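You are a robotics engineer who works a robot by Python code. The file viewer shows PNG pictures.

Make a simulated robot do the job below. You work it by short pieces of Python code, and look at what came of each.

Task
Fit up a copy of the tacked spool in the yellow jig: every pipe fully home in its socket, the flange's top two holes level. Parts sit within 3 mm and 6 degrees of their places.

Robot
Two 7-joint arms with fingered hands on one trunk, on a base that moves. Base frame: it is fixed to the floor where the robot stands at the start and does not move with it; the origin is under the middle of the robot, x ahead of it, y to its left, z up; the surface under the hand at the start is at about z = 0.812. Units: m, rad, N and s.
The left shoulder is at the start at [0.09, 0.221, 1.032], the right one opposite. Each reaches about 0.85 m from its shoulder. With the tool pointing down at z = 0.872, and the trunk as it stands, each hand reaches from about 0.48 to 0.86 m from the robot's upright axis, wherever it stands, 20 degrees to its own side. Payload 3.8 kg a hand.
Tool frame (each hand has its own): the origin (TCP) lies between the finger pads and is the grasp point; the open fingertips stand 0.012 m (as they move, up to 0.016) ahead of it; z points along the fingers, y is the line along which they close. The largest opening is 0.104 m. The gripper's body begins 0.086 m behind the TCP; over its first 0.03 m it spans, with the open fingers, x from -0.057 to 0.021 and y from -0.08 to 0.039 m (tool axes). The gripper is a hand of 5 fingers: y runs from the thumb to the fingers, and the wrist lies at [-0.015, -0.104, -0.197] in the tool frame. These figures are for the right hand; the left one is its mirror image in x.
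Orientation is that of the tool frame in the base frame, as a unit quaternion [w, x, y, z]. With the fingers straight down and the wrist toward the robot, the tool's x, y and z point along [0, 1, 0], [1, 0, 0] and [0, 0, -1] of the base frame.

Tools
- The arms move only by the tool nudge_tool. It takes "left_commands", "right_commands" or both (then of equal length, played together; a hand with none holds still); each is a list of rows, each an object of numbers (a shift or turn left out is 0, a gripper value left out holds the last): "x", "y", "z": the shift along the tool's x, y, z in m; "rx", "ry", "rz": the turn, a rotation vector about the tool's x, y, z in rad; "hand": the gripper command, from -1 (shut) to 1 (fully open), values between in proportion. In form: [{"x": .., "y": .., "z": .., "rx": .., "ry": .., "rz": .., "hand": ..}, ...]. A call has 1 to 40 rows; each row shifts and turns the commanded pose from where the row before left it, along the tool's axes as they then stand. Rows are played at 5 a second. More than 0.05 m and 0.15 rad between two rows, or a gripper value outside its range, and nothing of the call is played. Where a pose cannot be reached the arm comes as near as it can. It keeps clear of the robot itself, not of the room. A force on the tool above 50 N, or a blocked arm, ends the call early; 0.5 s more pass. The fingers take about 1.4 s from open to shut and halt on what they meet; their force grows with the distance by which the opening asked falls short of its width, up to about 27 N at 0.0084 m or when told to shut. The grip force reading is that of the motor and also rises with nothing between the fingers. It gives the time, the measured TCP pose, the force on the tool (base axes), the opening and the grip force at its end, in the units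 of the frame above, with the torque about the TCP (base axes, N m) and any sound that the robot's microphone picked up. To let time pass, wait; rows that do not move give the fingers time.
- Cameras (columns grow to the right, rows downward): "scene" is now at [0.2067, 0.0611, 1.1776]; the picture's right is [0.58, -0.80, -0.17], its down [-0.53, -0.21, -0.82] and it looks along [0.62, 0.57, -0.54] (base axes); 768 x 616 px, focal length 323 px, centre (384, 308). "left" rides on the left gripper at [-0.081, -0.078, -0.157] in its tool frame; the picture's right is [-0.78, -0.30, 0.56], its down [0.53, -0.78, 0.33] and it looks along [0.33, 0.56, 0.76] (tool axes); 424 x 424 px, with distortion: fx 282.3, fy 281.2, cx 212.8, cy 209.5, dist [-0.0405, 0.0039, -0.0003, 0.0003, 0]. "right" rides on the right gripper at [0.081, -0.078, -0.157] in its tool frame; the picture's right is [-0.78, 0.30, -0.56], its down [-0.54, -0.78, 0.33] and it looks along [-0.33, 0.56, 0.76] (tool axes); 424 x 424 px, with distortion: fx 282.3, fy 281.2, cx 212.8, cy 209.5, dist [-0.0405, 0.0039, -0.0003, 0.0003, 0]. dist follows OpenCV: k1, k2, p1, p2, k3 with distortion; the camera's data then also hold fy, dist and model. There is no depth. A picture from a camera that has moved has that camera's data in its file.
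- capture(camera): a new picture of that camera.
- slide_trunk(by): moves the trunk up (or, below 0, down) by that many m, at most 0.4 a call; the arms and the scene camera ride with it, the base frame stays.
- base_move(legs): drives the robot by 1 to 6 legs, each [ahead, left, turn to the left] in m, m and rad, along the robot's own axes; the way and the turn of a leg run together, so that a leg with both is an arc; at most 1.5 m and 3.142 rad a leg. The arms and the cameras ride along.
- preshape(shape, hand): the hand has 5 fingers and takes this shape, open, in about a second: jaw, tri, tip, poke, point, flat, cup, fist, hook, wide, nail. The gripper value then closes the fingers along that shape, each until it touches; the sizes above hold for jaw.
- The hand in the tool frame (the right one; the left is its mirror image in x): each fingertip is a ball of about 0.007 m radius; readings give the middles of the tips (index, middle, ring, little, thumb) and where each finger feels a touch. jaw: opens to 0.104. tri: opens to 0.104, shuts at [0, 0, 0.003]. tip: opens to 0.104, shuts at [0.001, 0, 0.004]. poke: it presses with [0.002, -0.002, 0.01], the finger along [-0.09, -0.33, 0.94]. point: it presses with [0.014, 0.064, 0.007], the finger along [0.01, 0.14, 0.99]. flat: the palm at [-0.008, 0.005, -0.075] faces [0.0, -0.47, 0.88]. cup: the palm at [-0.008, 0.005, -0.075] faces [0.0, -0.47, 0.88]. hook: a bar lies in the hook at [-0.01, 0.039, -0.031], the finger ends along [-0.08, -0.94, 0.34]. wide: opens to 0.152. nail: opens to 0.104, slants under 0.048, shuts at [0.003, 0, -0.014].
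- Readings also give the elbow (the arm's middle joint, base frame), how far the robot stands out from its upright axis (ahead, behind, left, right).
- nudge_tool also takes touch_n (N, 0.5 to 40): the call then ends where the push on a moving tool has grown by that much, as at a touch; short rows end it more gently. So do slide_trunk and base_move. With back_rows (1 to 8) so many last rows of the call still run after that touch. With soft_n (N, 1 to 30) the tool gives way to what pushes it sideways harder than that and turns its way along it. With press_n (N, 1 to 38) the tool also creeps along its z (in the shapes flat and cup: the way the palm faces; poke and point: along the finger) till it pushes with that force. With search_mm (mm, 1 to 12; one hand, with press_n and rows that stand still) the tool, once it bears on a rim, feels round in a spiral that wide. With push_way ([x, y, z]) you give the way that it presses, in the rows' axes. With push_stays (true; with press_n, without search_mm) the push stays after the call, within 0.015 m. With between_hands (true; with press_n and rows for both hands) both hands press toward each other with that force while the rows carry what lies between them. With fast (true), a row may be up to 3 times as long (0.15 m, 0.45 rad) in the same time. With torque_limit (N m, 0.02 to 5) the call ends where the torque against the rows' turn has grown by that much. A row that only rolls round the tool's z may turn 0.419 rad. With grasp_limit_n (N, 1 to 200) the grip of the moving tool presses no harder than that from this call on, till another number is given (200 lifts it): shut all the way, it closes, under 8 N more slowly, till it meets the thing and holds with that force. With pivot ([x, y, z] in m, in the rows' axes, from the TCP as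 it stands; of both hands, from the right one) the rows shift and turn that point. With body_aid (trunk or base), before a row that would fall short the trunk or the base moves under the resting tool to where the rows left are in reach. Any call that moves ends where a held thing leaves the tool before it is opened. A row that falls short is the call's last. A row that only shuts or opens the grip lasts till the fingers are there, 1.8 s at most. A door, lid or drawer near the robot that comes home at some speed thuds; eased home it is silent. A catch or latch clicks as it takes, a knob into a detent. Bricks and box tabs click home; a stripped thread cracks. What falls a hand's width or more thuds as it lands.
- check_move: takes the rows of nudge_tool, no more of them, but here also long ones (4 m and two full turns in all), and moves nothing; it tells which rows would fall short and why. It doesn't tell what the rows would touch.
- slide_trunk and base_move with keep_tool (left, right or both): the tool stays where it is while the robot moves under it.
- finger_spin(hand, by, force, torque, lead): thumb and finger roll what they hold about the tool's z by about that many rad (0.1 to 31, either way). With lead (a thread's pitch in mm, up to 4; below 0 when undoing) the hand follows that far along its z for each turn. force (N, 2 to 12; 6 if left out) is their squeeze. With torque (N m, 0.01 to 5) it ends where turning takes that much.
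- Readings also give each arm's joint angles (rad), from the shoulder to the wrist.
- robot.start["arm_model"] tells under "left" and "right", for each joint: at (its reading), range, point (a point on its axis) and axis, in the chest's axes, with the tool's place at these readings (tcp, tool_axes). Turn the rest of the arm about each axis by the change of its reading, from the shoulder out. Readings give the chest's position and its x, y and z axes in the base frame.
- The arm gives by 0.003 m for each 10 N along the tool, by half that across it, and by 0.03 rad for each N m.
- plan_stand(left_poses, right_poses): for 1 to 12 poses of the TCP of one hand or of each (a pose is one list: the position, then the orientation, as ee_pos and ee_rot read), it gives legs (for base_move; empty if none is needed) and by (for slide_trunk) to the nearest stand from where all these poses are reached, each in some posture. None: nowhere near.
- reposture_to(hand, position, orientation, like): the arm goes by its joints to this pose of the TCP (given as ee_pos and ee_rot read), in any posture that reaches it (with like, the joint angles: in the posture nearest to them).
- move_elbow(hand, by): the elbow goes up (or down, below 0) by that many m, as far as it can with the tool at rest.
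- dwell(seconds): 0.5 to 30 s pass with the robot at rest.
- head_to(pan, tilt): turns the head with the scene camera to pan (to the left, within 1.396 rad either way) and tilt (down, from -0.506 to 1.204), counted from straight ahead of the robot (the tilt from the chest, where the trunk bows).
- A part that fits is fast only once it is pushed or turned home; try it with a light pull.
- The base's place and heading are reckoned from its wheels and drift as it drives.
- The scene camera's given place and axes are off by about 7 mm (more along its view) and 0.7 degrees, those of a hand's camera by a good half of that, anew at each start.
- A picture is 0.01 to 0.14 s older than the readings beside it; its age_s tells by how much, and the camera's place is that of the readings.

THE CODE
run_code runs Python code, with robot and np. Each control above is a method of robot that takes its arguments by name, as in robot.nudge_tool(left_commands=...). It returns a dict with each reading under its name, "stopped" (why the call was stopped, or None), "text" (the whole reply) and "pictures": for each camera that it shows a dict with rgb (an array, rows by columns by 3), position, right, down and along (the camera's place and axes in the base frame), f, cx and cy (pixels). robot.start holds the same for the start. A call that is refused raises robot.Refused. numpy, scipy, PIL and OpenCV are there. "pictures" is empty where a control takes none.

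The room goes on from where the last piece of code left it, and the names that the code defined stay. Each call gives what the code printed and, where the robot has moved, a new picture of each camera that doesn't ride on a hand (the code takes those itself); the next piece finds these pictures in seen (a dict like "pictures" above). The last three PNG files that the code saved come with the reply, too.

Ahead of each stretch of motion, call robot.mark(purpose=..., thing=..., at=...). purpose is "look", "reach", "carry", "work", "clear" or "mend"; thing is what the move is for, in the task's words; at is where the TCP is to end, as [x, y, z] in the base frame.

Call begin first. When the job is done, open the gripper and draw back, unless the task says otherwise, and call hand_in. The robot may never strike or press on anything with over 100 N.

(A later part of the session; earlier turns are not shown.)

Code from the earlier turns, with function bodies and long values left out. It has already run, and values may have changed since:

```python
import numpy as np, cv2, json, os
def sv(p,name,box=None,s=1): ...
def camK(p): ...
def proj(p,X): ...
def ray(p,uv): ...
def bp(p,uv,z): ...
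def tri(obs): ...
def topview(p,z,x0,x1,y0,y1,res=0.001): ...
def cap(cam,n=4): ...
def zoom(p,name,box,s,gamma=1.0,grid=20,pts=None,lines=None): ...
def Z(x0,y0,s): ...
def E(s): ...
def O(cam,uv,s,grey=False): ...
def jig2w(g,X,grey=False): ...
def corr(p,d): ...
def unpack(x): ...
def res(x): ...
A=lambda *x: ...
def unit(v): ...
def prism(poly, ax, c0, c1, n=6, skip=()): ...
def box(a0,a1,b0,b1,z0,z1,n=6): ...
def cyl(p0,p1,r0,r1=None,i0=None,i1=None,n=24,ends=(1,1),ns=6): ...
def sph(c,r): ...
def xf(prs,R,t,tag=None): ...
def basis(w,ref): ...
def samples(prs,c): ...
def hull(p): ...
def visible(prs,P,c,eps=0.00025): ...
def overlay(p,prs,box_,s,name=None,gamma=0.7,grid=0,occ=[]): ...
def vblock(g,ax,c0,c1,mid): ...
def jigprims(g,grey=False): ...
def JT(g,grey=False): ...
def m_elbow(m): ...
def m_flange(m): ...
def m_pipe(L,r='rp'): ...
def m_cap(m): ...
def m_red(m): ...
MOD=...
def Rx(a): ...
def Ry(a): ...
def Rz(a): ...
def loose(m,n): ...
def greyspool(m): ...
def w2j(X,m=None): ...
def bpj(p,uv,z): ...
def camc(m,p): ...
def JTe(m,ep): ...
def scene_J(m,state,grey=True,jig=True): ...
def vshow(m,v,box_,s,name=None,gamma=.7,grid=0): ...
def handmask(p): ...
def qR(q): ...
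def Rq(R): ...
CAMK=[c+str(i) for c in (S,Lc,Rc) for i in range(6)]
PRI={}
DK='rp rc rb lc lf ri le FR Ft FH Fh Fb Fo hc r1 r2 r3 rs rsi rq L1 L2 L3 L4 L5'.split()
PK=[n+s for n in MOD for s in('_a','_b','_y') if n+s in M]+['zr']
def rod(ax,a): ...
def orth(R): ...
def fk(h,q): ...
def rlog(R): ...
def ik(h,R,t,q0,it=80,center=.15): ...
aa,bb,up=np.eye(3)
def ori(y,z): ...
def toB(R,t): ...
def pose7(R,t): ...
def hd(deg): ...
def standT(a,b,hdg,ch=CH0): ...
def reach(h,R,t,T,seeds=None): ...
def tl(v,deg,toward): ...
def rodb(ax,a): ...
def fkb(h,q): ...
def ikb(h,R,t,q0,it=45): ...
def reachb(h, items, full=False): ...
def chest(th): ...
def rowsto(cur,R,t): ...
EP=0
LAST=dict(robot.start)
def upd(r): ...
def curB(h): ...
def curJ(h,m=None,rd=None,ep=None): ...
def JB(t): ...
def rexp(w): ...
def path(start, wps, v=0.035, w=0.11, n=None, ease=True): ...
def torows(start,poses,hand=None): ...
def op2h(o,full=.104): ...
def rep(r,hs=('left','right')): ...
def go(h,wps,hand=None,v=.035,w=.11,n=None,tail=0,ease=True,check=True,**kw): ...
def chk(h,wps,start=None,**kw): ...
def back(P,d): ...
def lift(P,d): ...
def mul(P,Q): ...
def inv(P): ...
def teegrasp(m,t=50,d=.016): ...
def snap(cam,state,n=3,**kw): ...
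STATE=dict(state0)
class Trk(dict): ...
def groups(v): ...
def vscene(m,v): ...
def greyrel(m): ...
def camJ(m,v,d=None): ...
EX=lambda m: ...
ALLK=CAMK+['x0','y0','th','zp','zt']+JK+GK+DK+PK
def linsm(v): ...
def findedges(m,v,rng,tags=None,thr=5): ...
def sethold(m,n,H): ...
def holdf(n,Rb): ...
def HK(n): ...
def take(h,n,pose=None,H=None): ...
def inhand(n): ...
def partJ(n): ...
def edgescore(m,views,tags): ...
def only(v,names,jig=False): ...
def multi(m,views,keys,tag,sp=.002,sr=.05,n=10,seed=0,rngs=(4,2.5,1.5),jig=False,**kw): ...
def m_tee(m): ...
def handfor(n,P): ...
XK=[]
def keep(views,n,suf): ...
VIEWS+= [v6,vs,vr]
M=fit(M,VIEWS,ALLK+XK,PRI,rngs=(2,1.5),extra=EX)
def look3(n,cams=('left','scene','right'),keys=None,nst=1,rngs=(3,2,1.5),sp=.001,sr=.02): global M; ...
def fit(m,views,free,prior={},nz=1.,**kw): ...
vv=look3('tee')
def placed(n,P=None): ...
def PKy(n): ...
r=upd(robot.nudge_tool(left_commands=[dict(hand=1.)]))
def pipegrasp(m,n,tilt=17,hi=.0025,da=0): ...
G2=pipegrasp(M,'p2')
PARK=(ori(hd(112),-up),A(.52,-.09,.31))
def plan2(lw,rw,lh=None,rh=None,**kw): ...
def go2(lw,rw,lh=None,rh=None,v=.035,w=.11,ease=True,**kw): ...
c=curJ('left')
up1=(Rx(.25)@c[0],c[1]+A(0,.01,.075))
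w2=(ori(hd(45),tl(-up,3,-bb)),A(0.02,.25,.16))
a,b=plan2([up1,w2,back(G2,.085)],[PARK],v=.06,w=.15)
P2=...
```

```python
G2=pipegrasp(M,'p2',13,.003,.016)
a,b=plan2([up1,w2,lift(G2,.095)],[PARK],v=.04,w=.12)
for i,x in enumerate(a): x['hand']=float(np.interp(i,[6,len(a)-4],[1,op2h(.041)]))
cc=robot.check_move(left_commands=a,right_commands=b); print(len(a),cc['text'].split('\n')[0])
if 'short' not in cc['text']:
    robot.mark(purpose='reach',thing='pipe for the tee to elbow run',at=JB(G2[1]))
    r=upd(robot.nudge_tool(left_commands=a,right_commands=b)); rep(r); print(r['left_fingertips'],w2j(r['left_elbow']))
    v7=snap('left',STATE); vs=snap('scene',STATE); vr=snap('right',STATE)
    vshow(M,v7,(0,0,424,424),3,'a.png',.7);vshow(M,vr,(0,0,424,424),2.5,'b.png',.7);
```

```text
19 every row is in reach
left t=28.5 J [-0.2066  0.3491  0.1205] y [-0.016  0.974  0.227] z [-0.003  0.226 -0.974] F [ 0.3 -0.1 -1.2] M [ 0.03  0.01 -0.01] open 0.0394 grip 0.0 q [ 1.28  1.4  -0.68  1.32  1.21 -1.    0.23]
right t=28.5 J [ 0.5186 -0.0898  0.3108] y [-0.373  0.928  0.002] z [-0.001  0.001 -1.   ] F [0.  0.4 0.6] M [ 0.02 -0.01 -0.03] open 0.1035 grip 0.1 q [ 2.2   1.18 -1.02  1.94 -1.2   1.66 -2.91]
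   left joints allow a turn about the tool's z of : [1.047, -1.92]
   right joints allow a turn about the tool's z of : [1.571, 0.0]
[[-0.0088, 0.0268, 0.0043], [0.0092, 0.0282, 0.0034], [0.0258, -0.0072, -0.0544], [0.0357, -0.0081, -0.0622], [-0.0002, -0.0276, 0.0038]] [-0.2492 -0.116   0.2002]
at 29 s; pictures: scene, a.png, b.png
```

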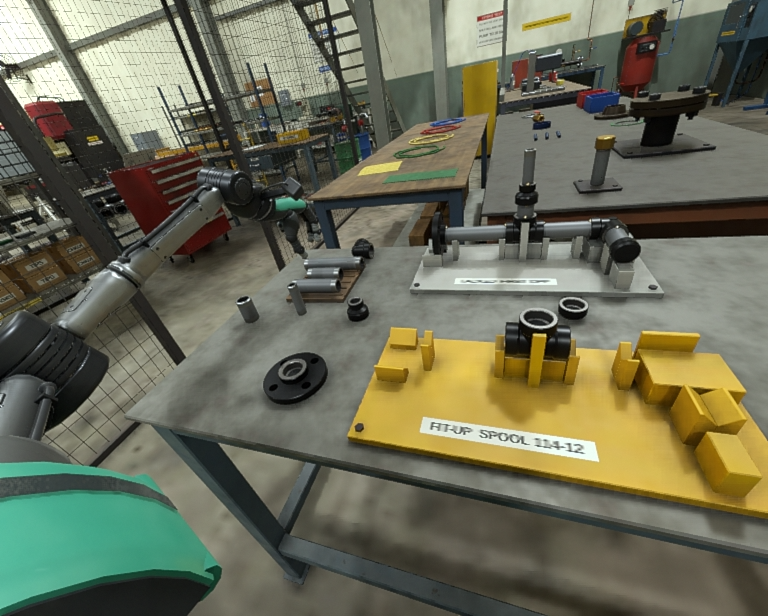

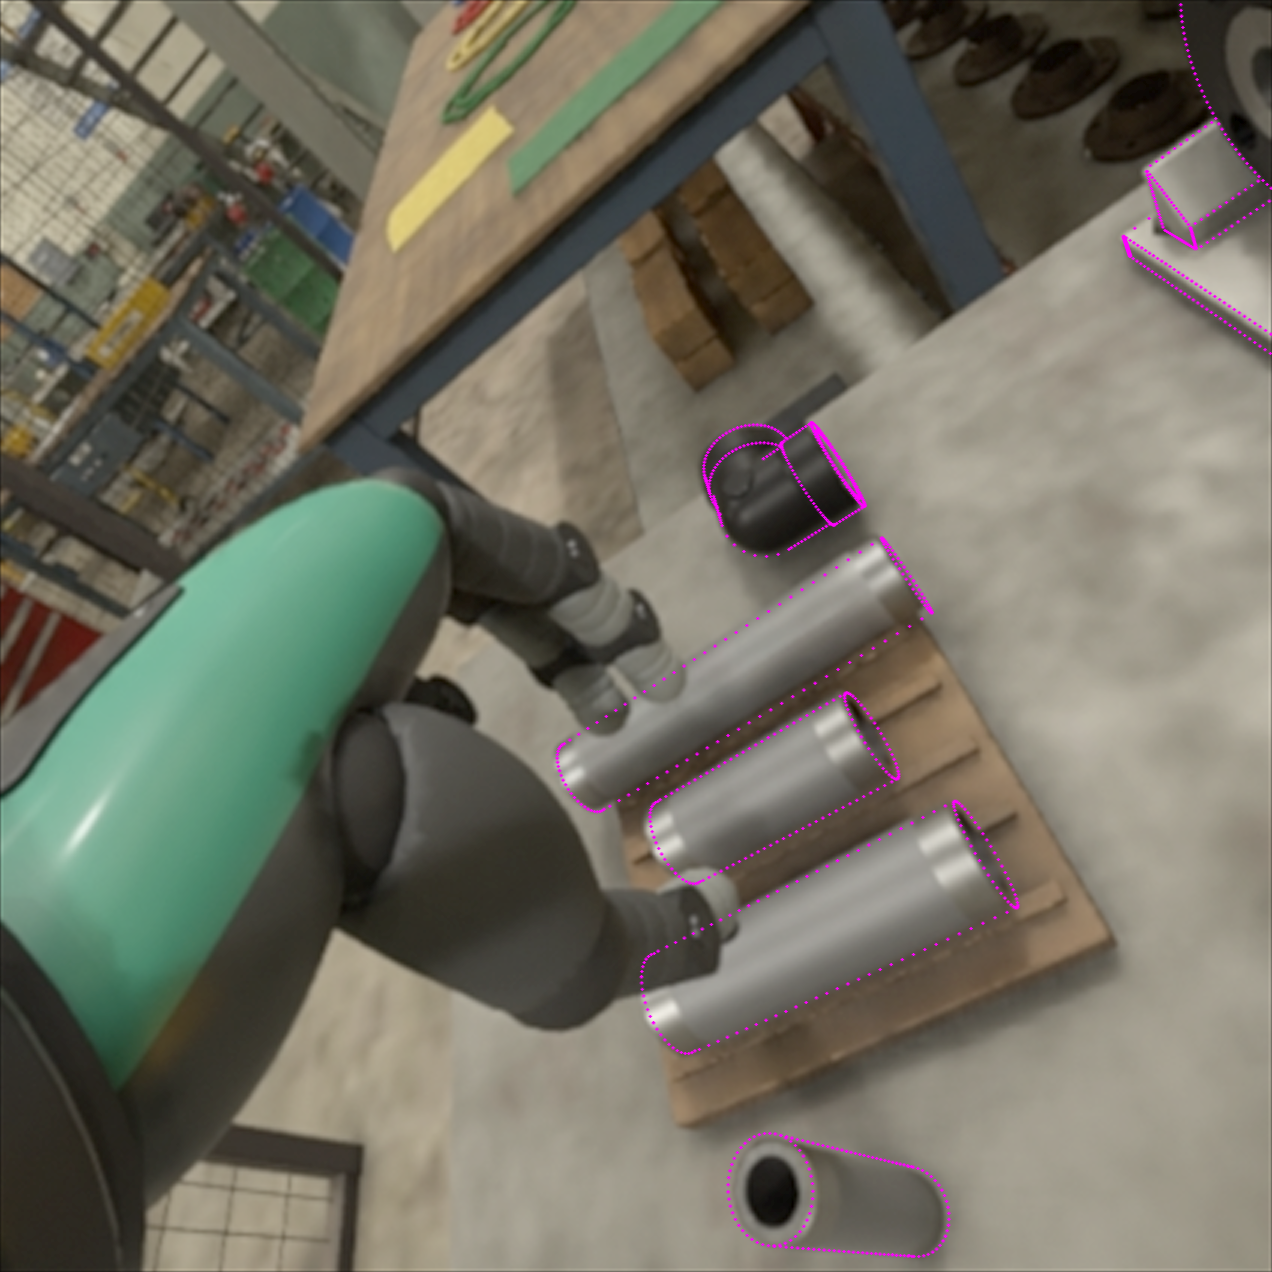

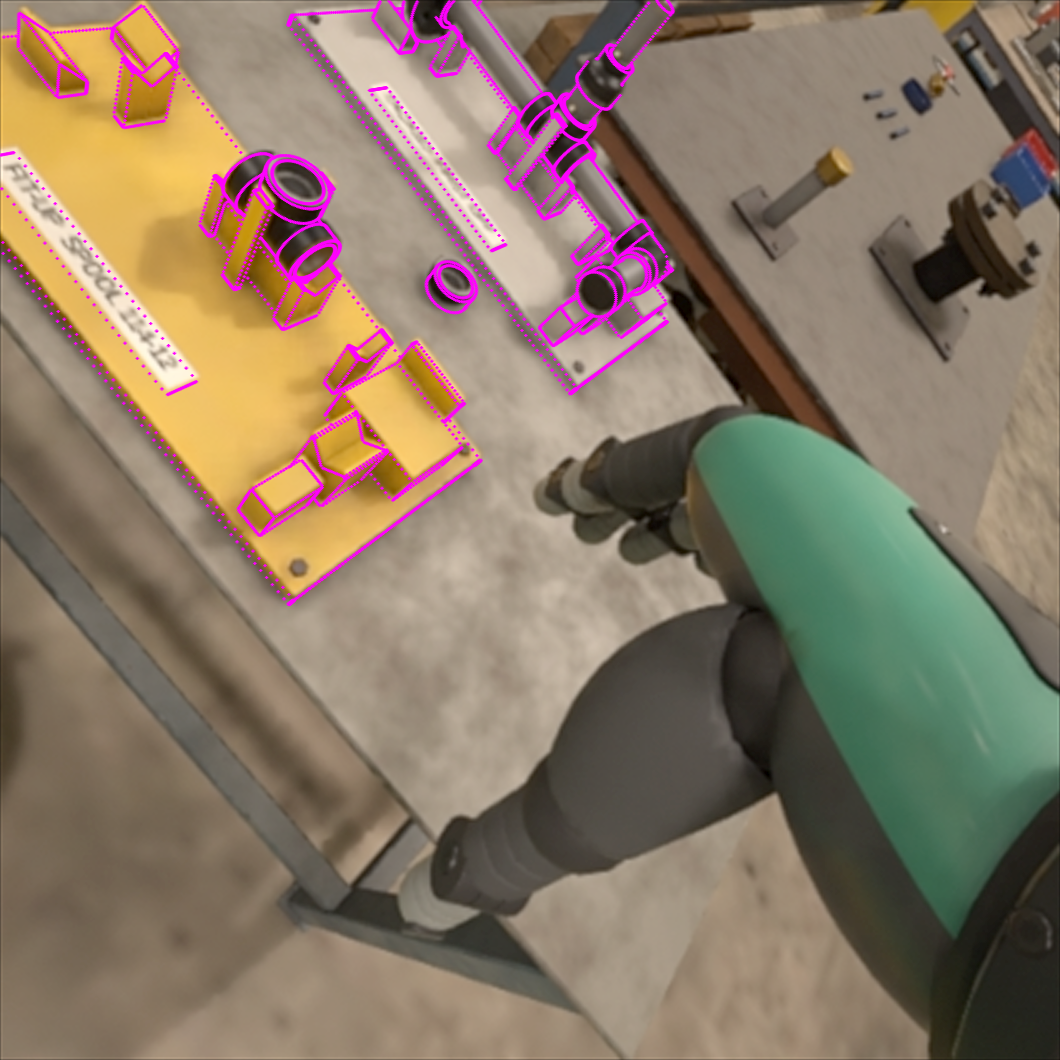

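```python
def handprims(h,rd,ep,grow=0.002):
    sx=1 if h=='left' else -1; T=np.array(rd[h+'_fingertips']); pr=[]
    def caps(ps,rs):
        for i in range(len(ps)-1): pr.append(cyl(ps[i],ps[i+1],rs[i]+grow,rs[i+1]+grow))
        for p,r_ in zip(ps[1:],rs[1:]): pr.append(sph(p,r_+grow))
    for i,t in enumerate(T[:4]):
        mcp=A(sx*(-.01,.009,.027,.043)[i],.033,-.075)
        if t[2]>-.03: caps([mcp,A(t[0],t[1]*.35+.036,t[2]-.035),A(t[0],t[1]*.7+.018,t[2]-.013),t],[.01,.009,.008,.008])
        else: caps([mcp,A(t[0],.018,-.035),A(t[0],-.003,-.045),t],[.01,.009,.008,.008])
    t=T[4]; caps([A(0,-.025,-.092),A(0,t[1]*.3-.024,-.06),A(0,t[1]*.35-.022,-.047),A(0,t[1]*.7-.012,-.015),t],[.018,.016,.012,.009,.008])
    pr.append(prism([(-.07,-.1),(-.01,-.072),(.03,-.066),(.04,-.085),(-.04,-.13)],0,min(-sx*.024,sx*.058),max(-sx*.024,sx*.058)))
    return xf(pr,*curJ(h,M,rd,ep))
def snap(cam,state,n=3,**kw):
    p=cap(cam,n); v=dict(p=p,ep=EP,state=dict(state),rd=dict(LAST),**kw)
    v['occ']=handprims('left',LAST,EP)+handprims('right',LAST,EP)
    if cam!='scene':
        mk=np.zeros((424,424),np.uint8); poly=np.array([(0,240),(70,180),(130,152),(152,170),(148,210),(112,310),(60,424),(0,424)])
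        if cam=='right': poly=np.c_[425-poly[:,0],poly[:,1]]
        cv2.fillPoly(mk,[poly.astype(np.int32)],1); v['mask']=mk>0
    return v
def vshow(m,v,box_,s,name=None,gamma=.7,grid=0): return overlay(camJ(m,v),vscene(m,v),box_,s,name,gamma,grid,occ=v.get('occ',[]))
def m_pipe(L,r='rp'): return lambda m:[cyl((0,0,-m[L]/2+.001),(0,0,m[L]/2-.001),m[r],ns=14,n=20)]
MOD.update(p1=m_pipe('L1'),p2=m_pipe('L2'),p3=m_pipe('L3'),p4=m_pipe('L4'),p5=m_pipe('L5','rq'))
for k in('L1','L2','L3','L4','L5'): M[k]+=.001
PRI.pop('L2')
v7=snap('left',STATE); vs=snap('scene',STATE); vr=snap('right',STATE)
VIEWS+=[v7,vs,vr]; XK+=PKy('tee')
M=fit(M,VIEWS,ALLK+XK,PRI,rngs=(2.5,1.5),extra=EX,show=PK+PKy('tee')+DK+CAMK+['zp','x0','y0','th'])
vshow(M,v7,(160,120,400,424),4,'a.png',.7);
```

```text
n [1358, 762, 598, 599, 604, 243, 200, 595, 297, 206, 1372, 678] median px 0.17 nuisance [0.2, 2.4, 1.9, 1.7, 2.9, 2.8, 2.0, 0.3, 1.6, 0.7, 0.3, 3.3]
scene0=-0.0064(0.5) scene1=-0.0012(0.4) scene2=-0.0063(0.4) scene3=-0.0126(0.6) scene4=0.0092(0.8) scene5=-0.0022(0.6) left0=-0.0008(0.3) left1=0.0004(0.3) left2=-0.0001(0.3) left3=-0.0029(0.6) left4=-0.0076(0.6) left5=-0.0084(0.7) right0=0.0022(0.6) right1=-0.0027(0.5) right2=-0.0023(0.5) right3=0.0025(0.9) right4=0.0003(0.9) right5=-0.0013(0.8) x0=0.3472(0.3) y0=0.3072(0.3) th=0.3259(0.8) zp=0.8117(0.4) rp=0.0166(0.1) rc=0.0221(0.1) rb=0.0205(0.1) lc=0.0236(0.1) lf=0.0386(0.1) ri=0.0178(0.1) le=0.0389(0.4) FR=0.0533(0.1) Ft=0.0146(0.1) FH=0.0265(0.2) Fh=0.0234(0.1) Fb=0.0398(0.1) Fo=0.0079(0.1) hc=0.0179(0.8) r1=0.0176(4.1) r2=0.0234(9.1) r3=0.0390(0.8) rs=0.0164(0.3) rsi=0.0111(0.6) rq=0.0107(0.1) L1=0.1609(0.9) L2=0.1155(0.5) L3=0.0853(0.6) L4=0.0533(0.5) L5=0.0745(0.4) tee_a=-0.2904(0.2) tee_b=0.1631(0.4) tee_y=0.6337(4.5) elbow_a=-0.1880(0.5) elbow_b=0.5471(0.8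) elbow_y=3.1431(20.6) flange_a=-0.1343(0.1) flange_b=0.0918(0.2) flange_y=1.0156(2.9) p1_a=-0.2255(0.5) p1_b=0.4611(0.7) p1_y=0.0235(7.4) p2_a=-0.2214(0.3) p2_b=0.3517(0.5) p2_y=0.0339(7.5) p3_a=-0.2233(0.4) p3_b=0.4061(0.6) p3_y=0.0265(12.8) p4_a=-0.3458(0.5) p4_b=0.2486(0.6) p5_a=-0.2297(0.2) p5_b=0.2801(0.4) cap_a=0.3104(0.3) cap_b=0.3159(0.5) red_a=-0.0912(0.2) red_b=0.2795(0.4) zr=0.0166(0.4) teeP_hx=0.2343(0.2) teeP_hy=0.1509(0.5) teeP_hz=0.0601(0.4) teeP_hrx=0.0186(11.4) teeP_hry=0.0039(6.0) teeP_hrz=-0.0082(9.3)
at 29 s; pictures: a.png
```

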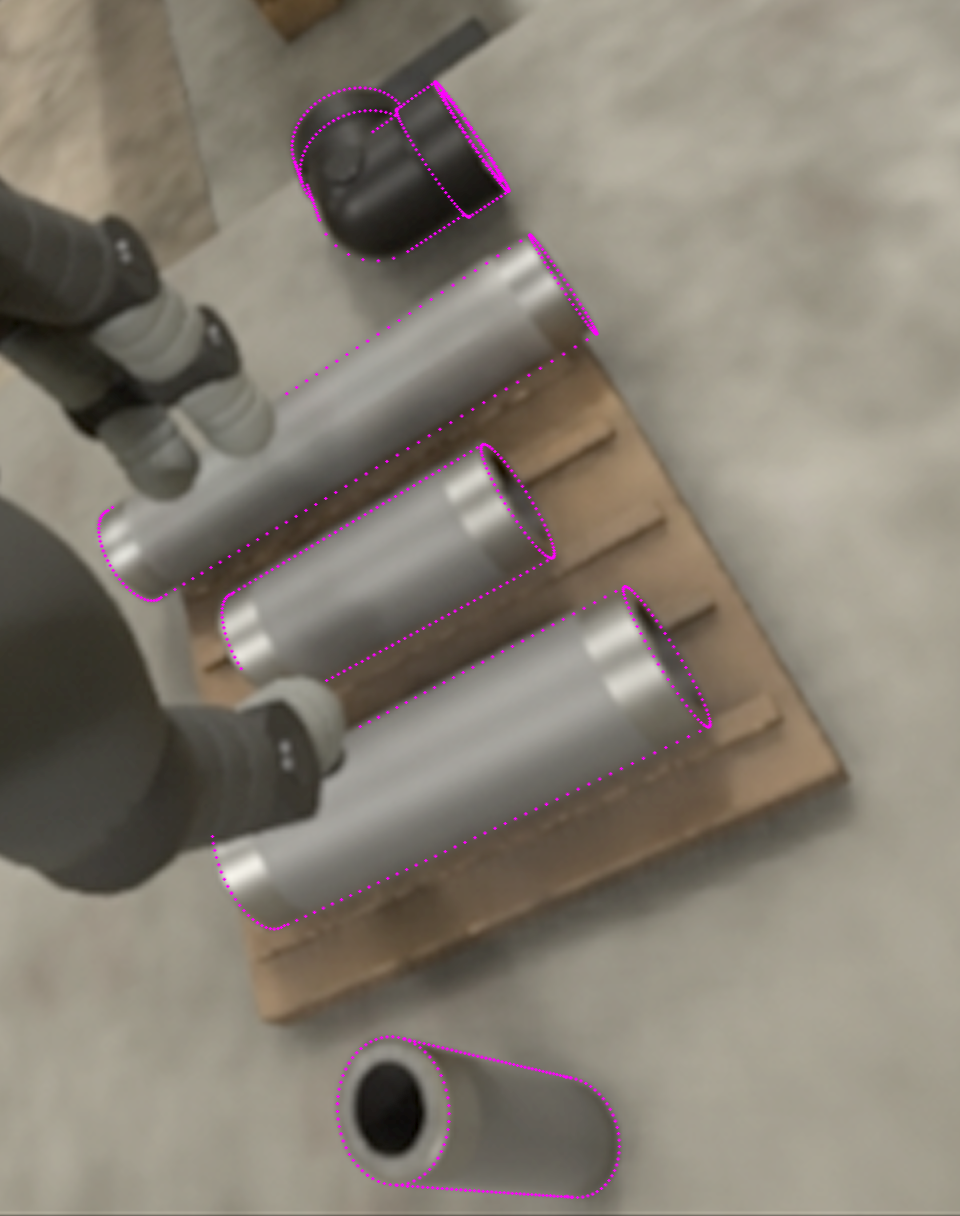

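```python
for n in('p1','p2','p3'): M[n+'_y']=.028
G2=pipegrasp(M,'p2',13,.003,.016)
r=go('left',[lift(G2,.028)],v=.025); print('err',curJ('left')[1]-lift(G2,.028)[1])
r=go('left',[G2],v=.006,touch_n=3,ease=False); print('err',curJ('left')[1]-G2[1])
v8=snap('left',STATE); vs=snap('scene',STATE)
vshow(M,v8,(100,100,424,424),3,'a.png',.7); zoom(vs['p'],'b.png',(240,220,380,330),8,.7);
```

```text
left t=30.0 J [-0.2054  0.352   0.0507] y [-0.032  0.974  0.226] z [-0.012  0.226 -0.974] F [ 0.4  0.1 -0.1] M [ 0.01 -0.03  0.  ] open 0.0396 grip 0.1 q [ 1.13  1.43 -0.74  1.35  1.2  -0.81  0.33]
   left joints allow a turn about the tool's z of : [1.047, -1.92]
err [-0.      0.0012 -0.0003]
left t=31.5 J [-0.2042  0.3502  0.0237] y [-0.022  0.974  0.226] z [-0.008  0.226 -0.974] F [0.9 0.2 0.9] M [ 0.02 -0.02 -0.01] open 0.0396 grip 0.0 q [ 1.07  1.43 -0.76  1.35  1.2  -0.74  0.34]
   left joints allow a turn about the tool's z of : [1.047, -1.92]
err [ 0.0012 -0.0005  0.0007]
at 32 s; pictures: scene, a.png, b.png
```

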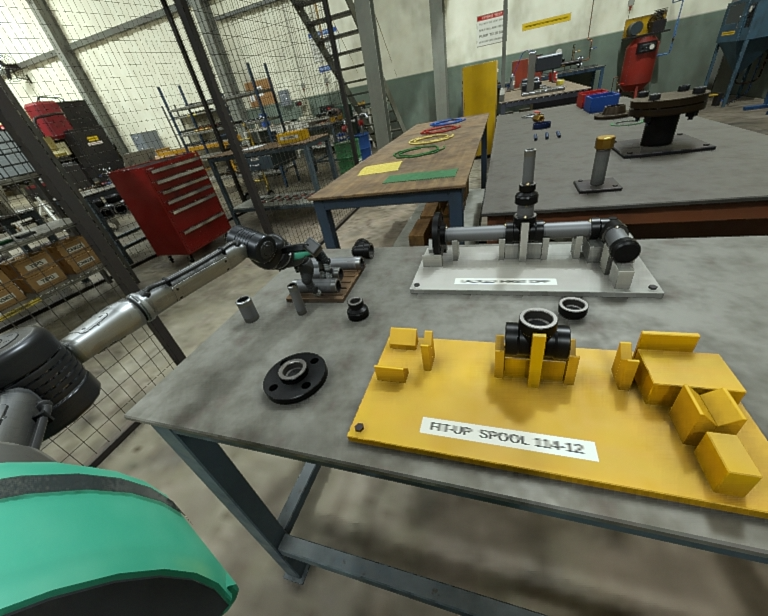

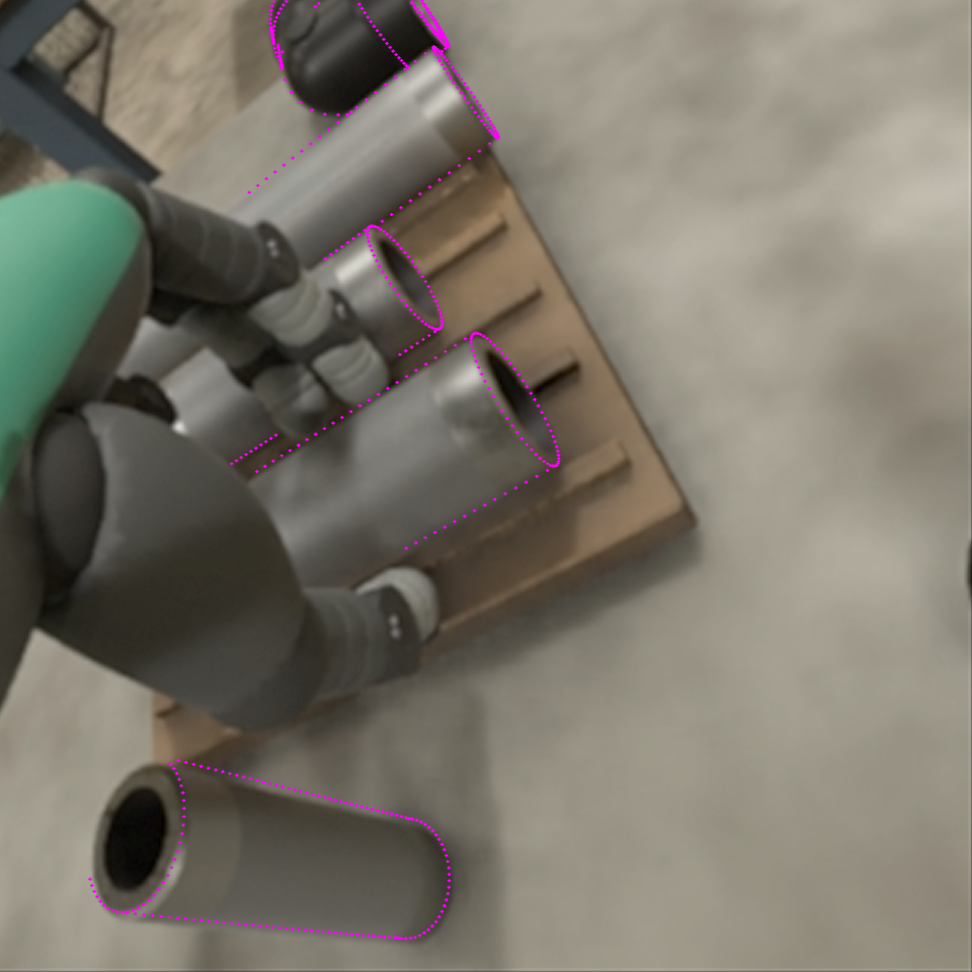

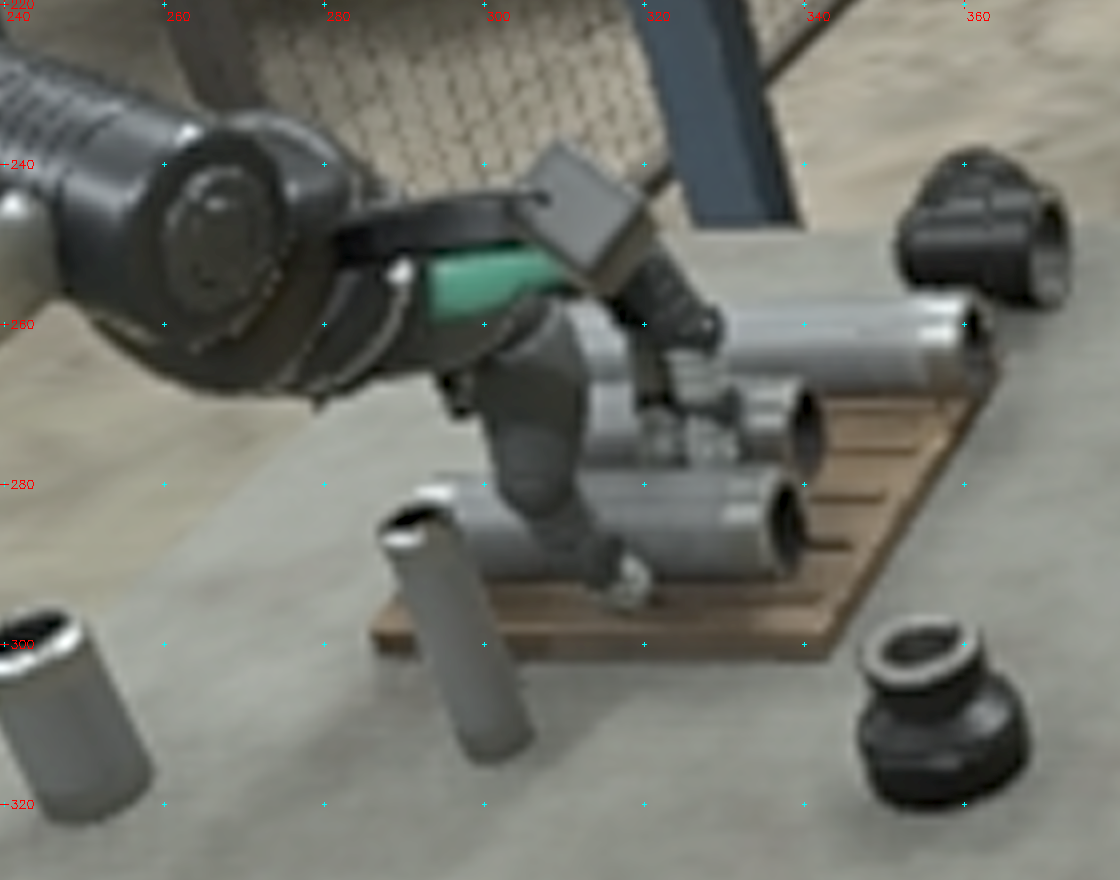

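```python
r=upd(robot.nudge_tool(left_commands=[dict(z=.002),dict(hand=-1.)])); rep(r,('left',)); print(r['left_fingertips'])
take('left','p2')
ok=r['left_opening']>.027 and r['left_gripper_force']>12
if ok:
    robot.mark(purpose='carry',thing='pipe for the tee to elbow run',at=JB([.35,.15,.066]))
    c=curJ('left'); r=go('left',[lift(c,.06)],v=.025); print(r['left_fingertips'])
v9=snap('left',STATE); vs=snap('scene',STATE)
PIPK=lambda n:[n+'_h'+k for k in('x','y','z','ry','rz')]
M=multi(M,[v9,vs],PIPK('p2'),'p2',n=6,sp=.0015,sr=.03); print(partJ('p2'))
vshow(M,v9,(100,100,424,424),3,'a.png',.7); vshow(M,vs,(240,200,380,330),7,'b.png',.7);
```

```text
left t=33.0 J [-0.2048  0.3501  0.023 ] y [-0.022  0.974  0.227] z [-0.007  0.227 -0.974] F [0.9 1.1 1.1] M [-0.02 -0.06 -0.06] open 0.0249 grip 26.5 q [ 1.07  1.43 -0.76  1.35  1.2  -0.73  0.34]
   left_touch : [[-0.0092, 0.0171, 0.0045], [0.0096, 0.016, 0.0038], None, None, [-0.0002, -0.0155, 0.0025]]
   left joints allow a turn about the tool's z of : [1.047, -1.92]
[[-0.0095, 0.0211, 0.0046], [0.0091, 0.021, 0.0037], [0.0249, -0.0067, -0.0603], [0.036, -0.007, -0.0658], [0.0001, -0.0218, 0.0022]]
32.0 [ 0.0146 -0.0028  0.0041 -0.0078  0.0076]
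32.0 [ 0.0146 -0.0029  0.0039 -0.0074  0.007 ]
30.3 [ 0.0142 -0.0033  0.0034  0.0341 -0.0211]
30.0 [ 0.0142 -0.0035  0.0032  0.0349 -0.0229]
(array([[ 0.0059, -0.0188,  0.9998],
       [ 0.0001,  0.9998,  0.0188],
       [-1.    , -0.    ,  0.0059]]), array([-0.2194,  0.3479,  0.0184]))
at 33 s; pictures: scene, a.png, b.png
```

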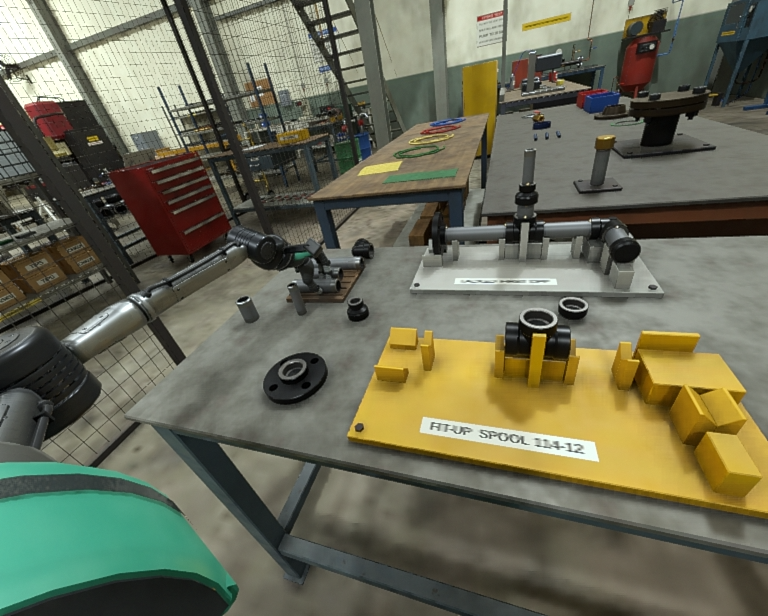

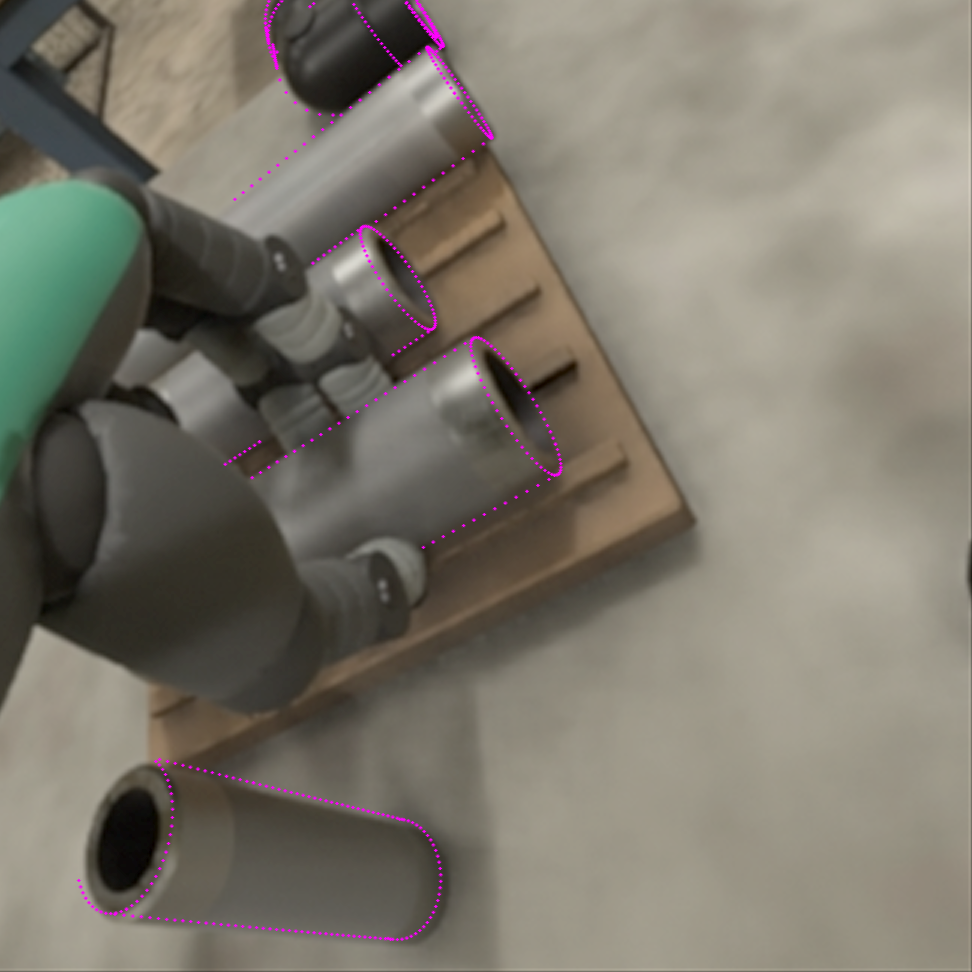

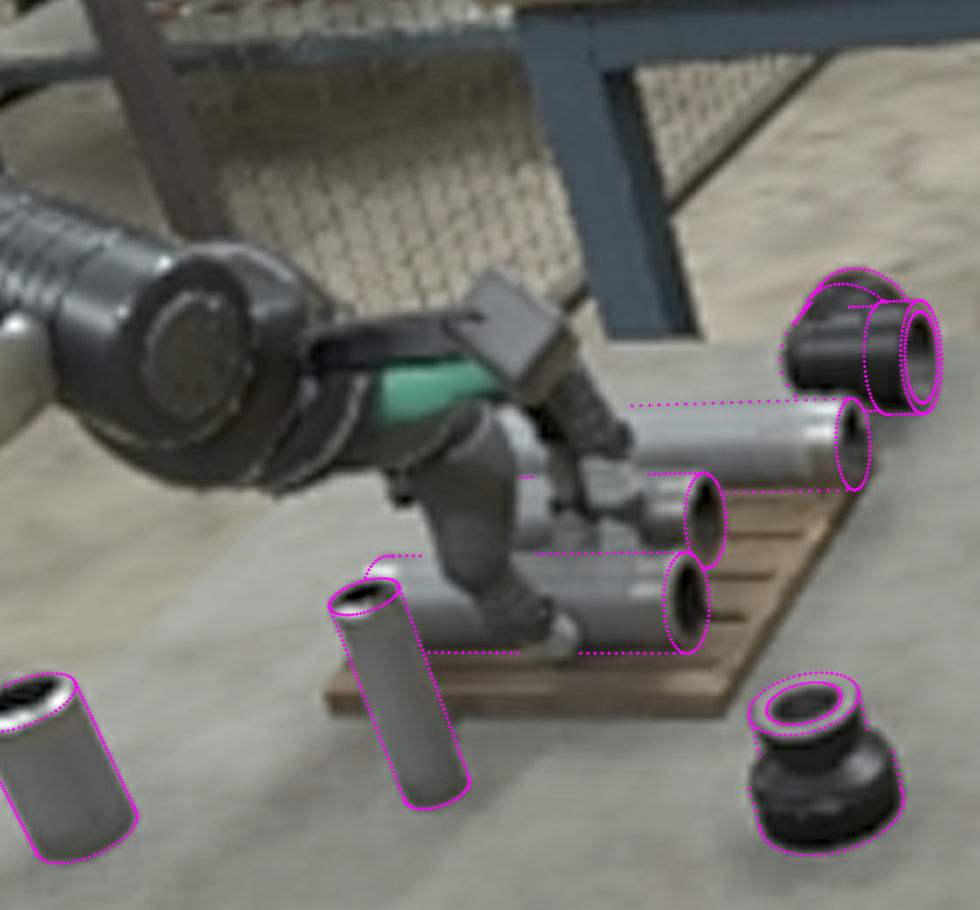

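```python
NZ=np.r_[[.00035]*3,[.0012]*3]
M.update(p2_hx=.016,p2_hy=0,p2_hz=.0045,p2_hry=0,p2_hrz=0)
robot.mark(purpose='carry',thing='pipe for the tee to elbow run',at=JB([.35,.15,.066]))
c=curJ('left'); Rv=ori(bb,-up)
r=go('left',[lift(c,.05),(ori(bb,tl(-up,10,bb)),A(-.1,.3,.145)),(Rv,A(.24,.17,.165)),(Rv,A(.345,M['bc'],.15)),(Rv,A(.353,M['bc'],.098))],v=.04,w=.12); print(r['left_fingertips'],r.get('left_touch'),w2j(r['left_elbow']))
vv=look3('p2',keys=PIPK('p2'),nst=6)
vshow(M,vv[0],(0,0,424,424),3,'a.png',.7); vshow(M,vv[1],(500,240,740,420),5,'b.png',.7);vshow(M,vv[2],(60,40,220,220),6,'c.png',.7);
```

```text
left t=37.6 J [0.3533 0.1516 0.0967] y [ 0.     1.    -0.003] z [ 0.002 -0.003 -1.   ] F [-0.3  0.1 -2.4] M [-0.   -0.06  0.  ] open 0.0234 grip 27.2 q [ 1.83  0.36 -1.31  1.63  0.89 -1.77  1.44]
   left_touch : [[-0.0098, 0.0159, 0.0045], [0.0074, 0.0161, 0.0042], None, None, [-0.0001, -0.0171, 0.0027]]
   left joints allow a turn about the tool's z of : [2.618, -1.396]
[[-0.0091, 0.0199, 0.0049], [0.0082, 0.0203, 0.0042], [0.0249, -0.0034, -0.0649], [0.0368, -0.0063, -0.0701], [0.0001, -0.0218, 0.0022]] [[-0.0098, 0.0159, 0.0045], [0.0074, 0.0161, 0.0042], None, None, [-0.0001, -0.0171, 0.0027]] [0.018  0.0219 0.215 ]
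58.4 [ 0.0165 -0.0001  0.0083 -0.0941 -0.0035]
58.4 [ 0.0165 -0.0001  0.0084 -0.0935 -0.0053]
58.3 [ 0.0165 -0.0001  0.0084 -0.0943 -0.005 ]
56.8 [ 0.0165  0.0001  0.0082 -0.0907 -0.0013]
p2 at [0.3368 0.1515 0.0884] axes x [ 0.0958 -0.23   -0.9685] z [0.9953 0.0082 0.0965]
at 38 s; pictures: scene, a.png, b.png, c.png
```

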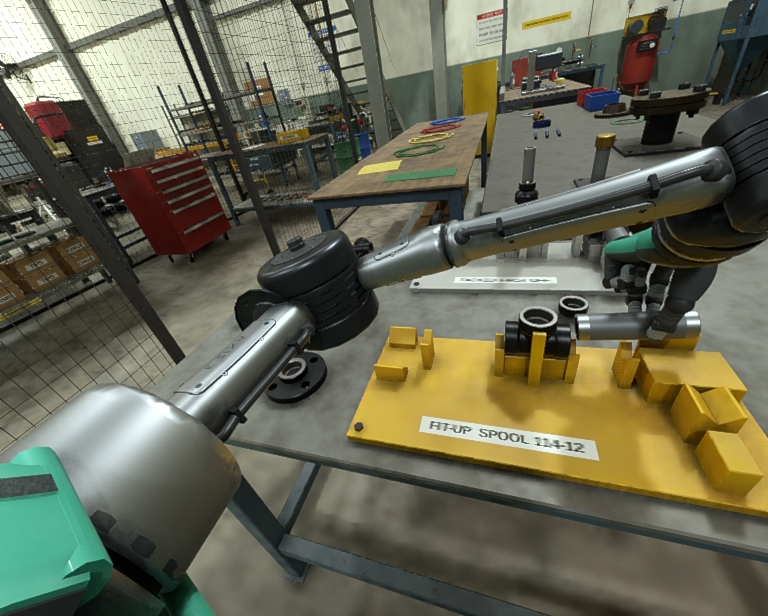

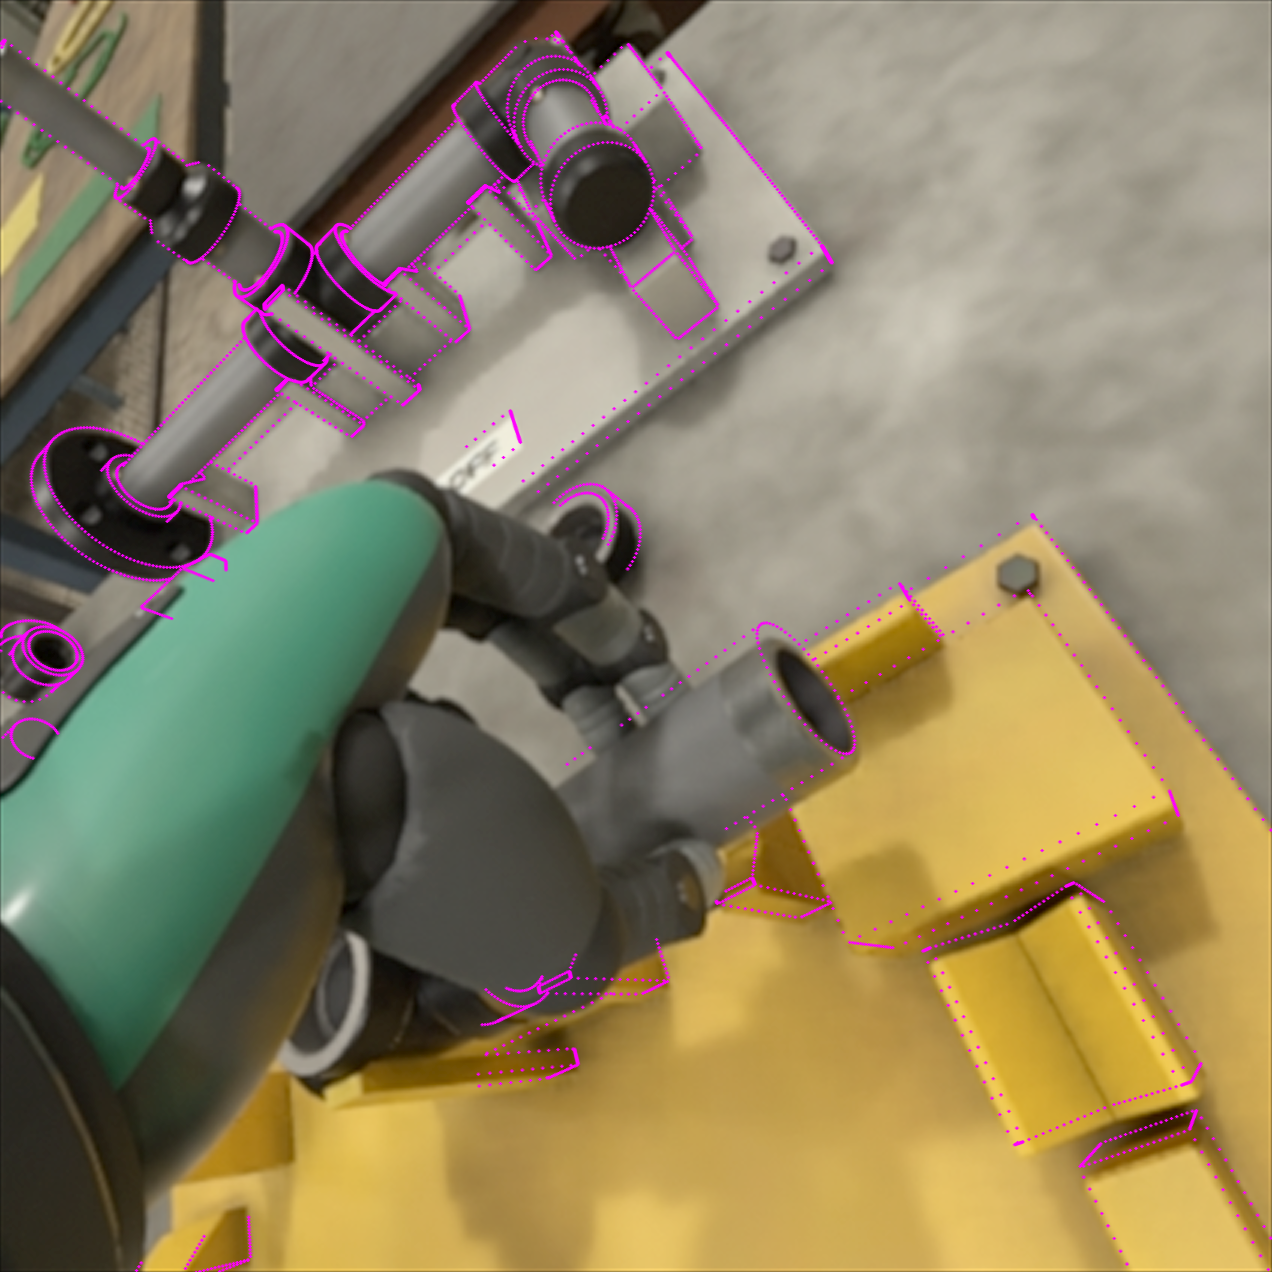

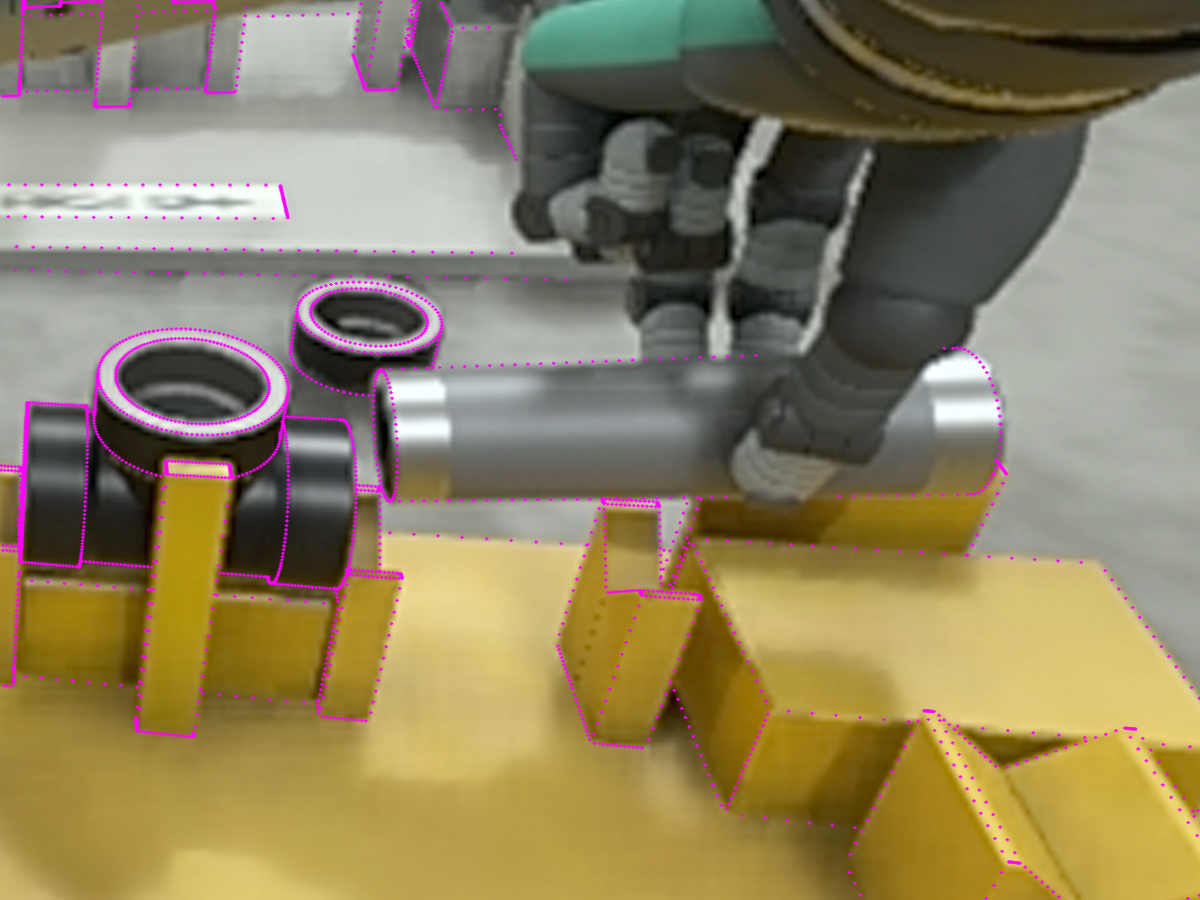

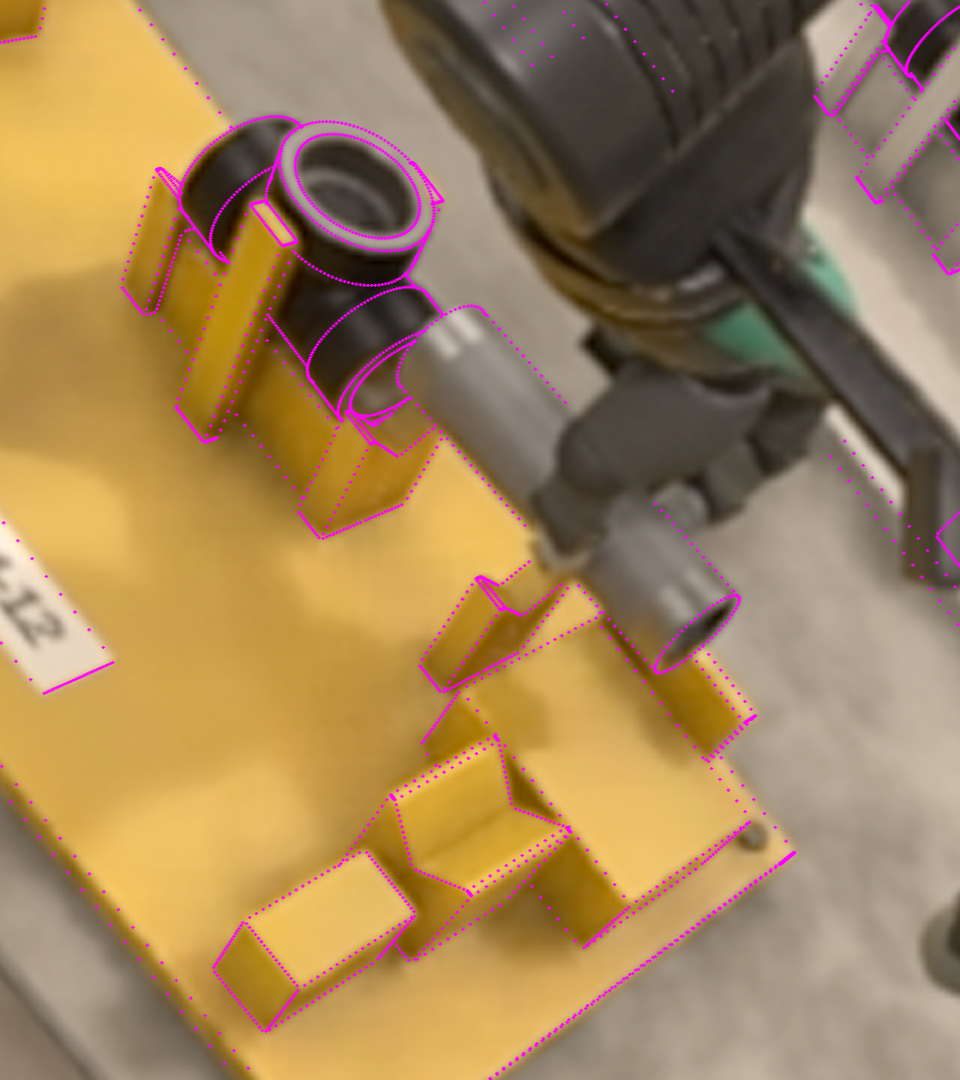

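```python
def tie(v,rngs=(5,3,2,1.5),nz=4.,tags=('jig',)):
    w=dict(v,grey=v.get('grey',True) and 'grey' in tags); fit(M,[w],[],rngs=rngs,tags=list(tags),verbose=False,nz=nz); v['nz']=w['nz']; return v
def look3(n,cams=('left','scene','right'),keys=None,nst=1,rngs=(3,2,1.5),sp=.001,sr=.02,vv=None,tags=('jig',)):
    global M
    vv=vv or [snap(c,STATE) for c in cams]
    for v in vv: tie(v,tags=tags,nz=4. if v['p']['cam']!='scene' else 1.5)
    M=multi(M,vv,keys or HK(n),n,n=nst,rngs=rngs,sp=sp,sr=sr,jig=True); P=partJ(n); print(n,'at',P[1],'axes x',P[0][:,0],'z',P[0][:,2])
    for v in vv: print('   view shift (J, mm)',v['p']['cam'],np.round(1000*(camJ(M,v)['position']-camJ(M,dict(v,nz=0))['position']),1),np.round(v['nz'][3:]*1000,1))
    return vv
vv=look3('p2',keys=PIPK('p2'),nst=4,vv=vv,tags=('jig','grey'))
vshow(M,vv[0],(180,140,424,424),4,'a.png',.7); vshow(M,vv[1],(590,300,720,400),8,'b.png',.7);vshow(M,vv[2],(120,100,210,190),10,'c.png',.7);
```

```text
66.3 [ 0.0166 -0.0006  0.008  -0.1012  0.0036]
66.1 [ 0.0166 -0.0005  0.0081 -0.1003  0.003 ]
66.1 [ 0.0166 -0.0005  0.0081 -0.0998  0.0029]
64.9 [ 0.0166 -0.0005  0.0082 -0.0975  0.0013]
p2 at [0.3368 0.151  0.0886] axes x [ 0.1011 -0.2304 -0.9678] z [0.9946 0.0012 0.1036]
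   view shift (J, mm) left [0.6 1.9 1. ] [ 1.   2.1 -2.6]
   view shift (J, mm) scene [-0.1  0.   0.1] [-0.3  0.  -0.2]
   view shift (J, mm) right [ 0.3  0.1 -0.1] [-1.9 -0.7 -1.3]
at 38 s; pictures: a.png, b.png, c.png
```

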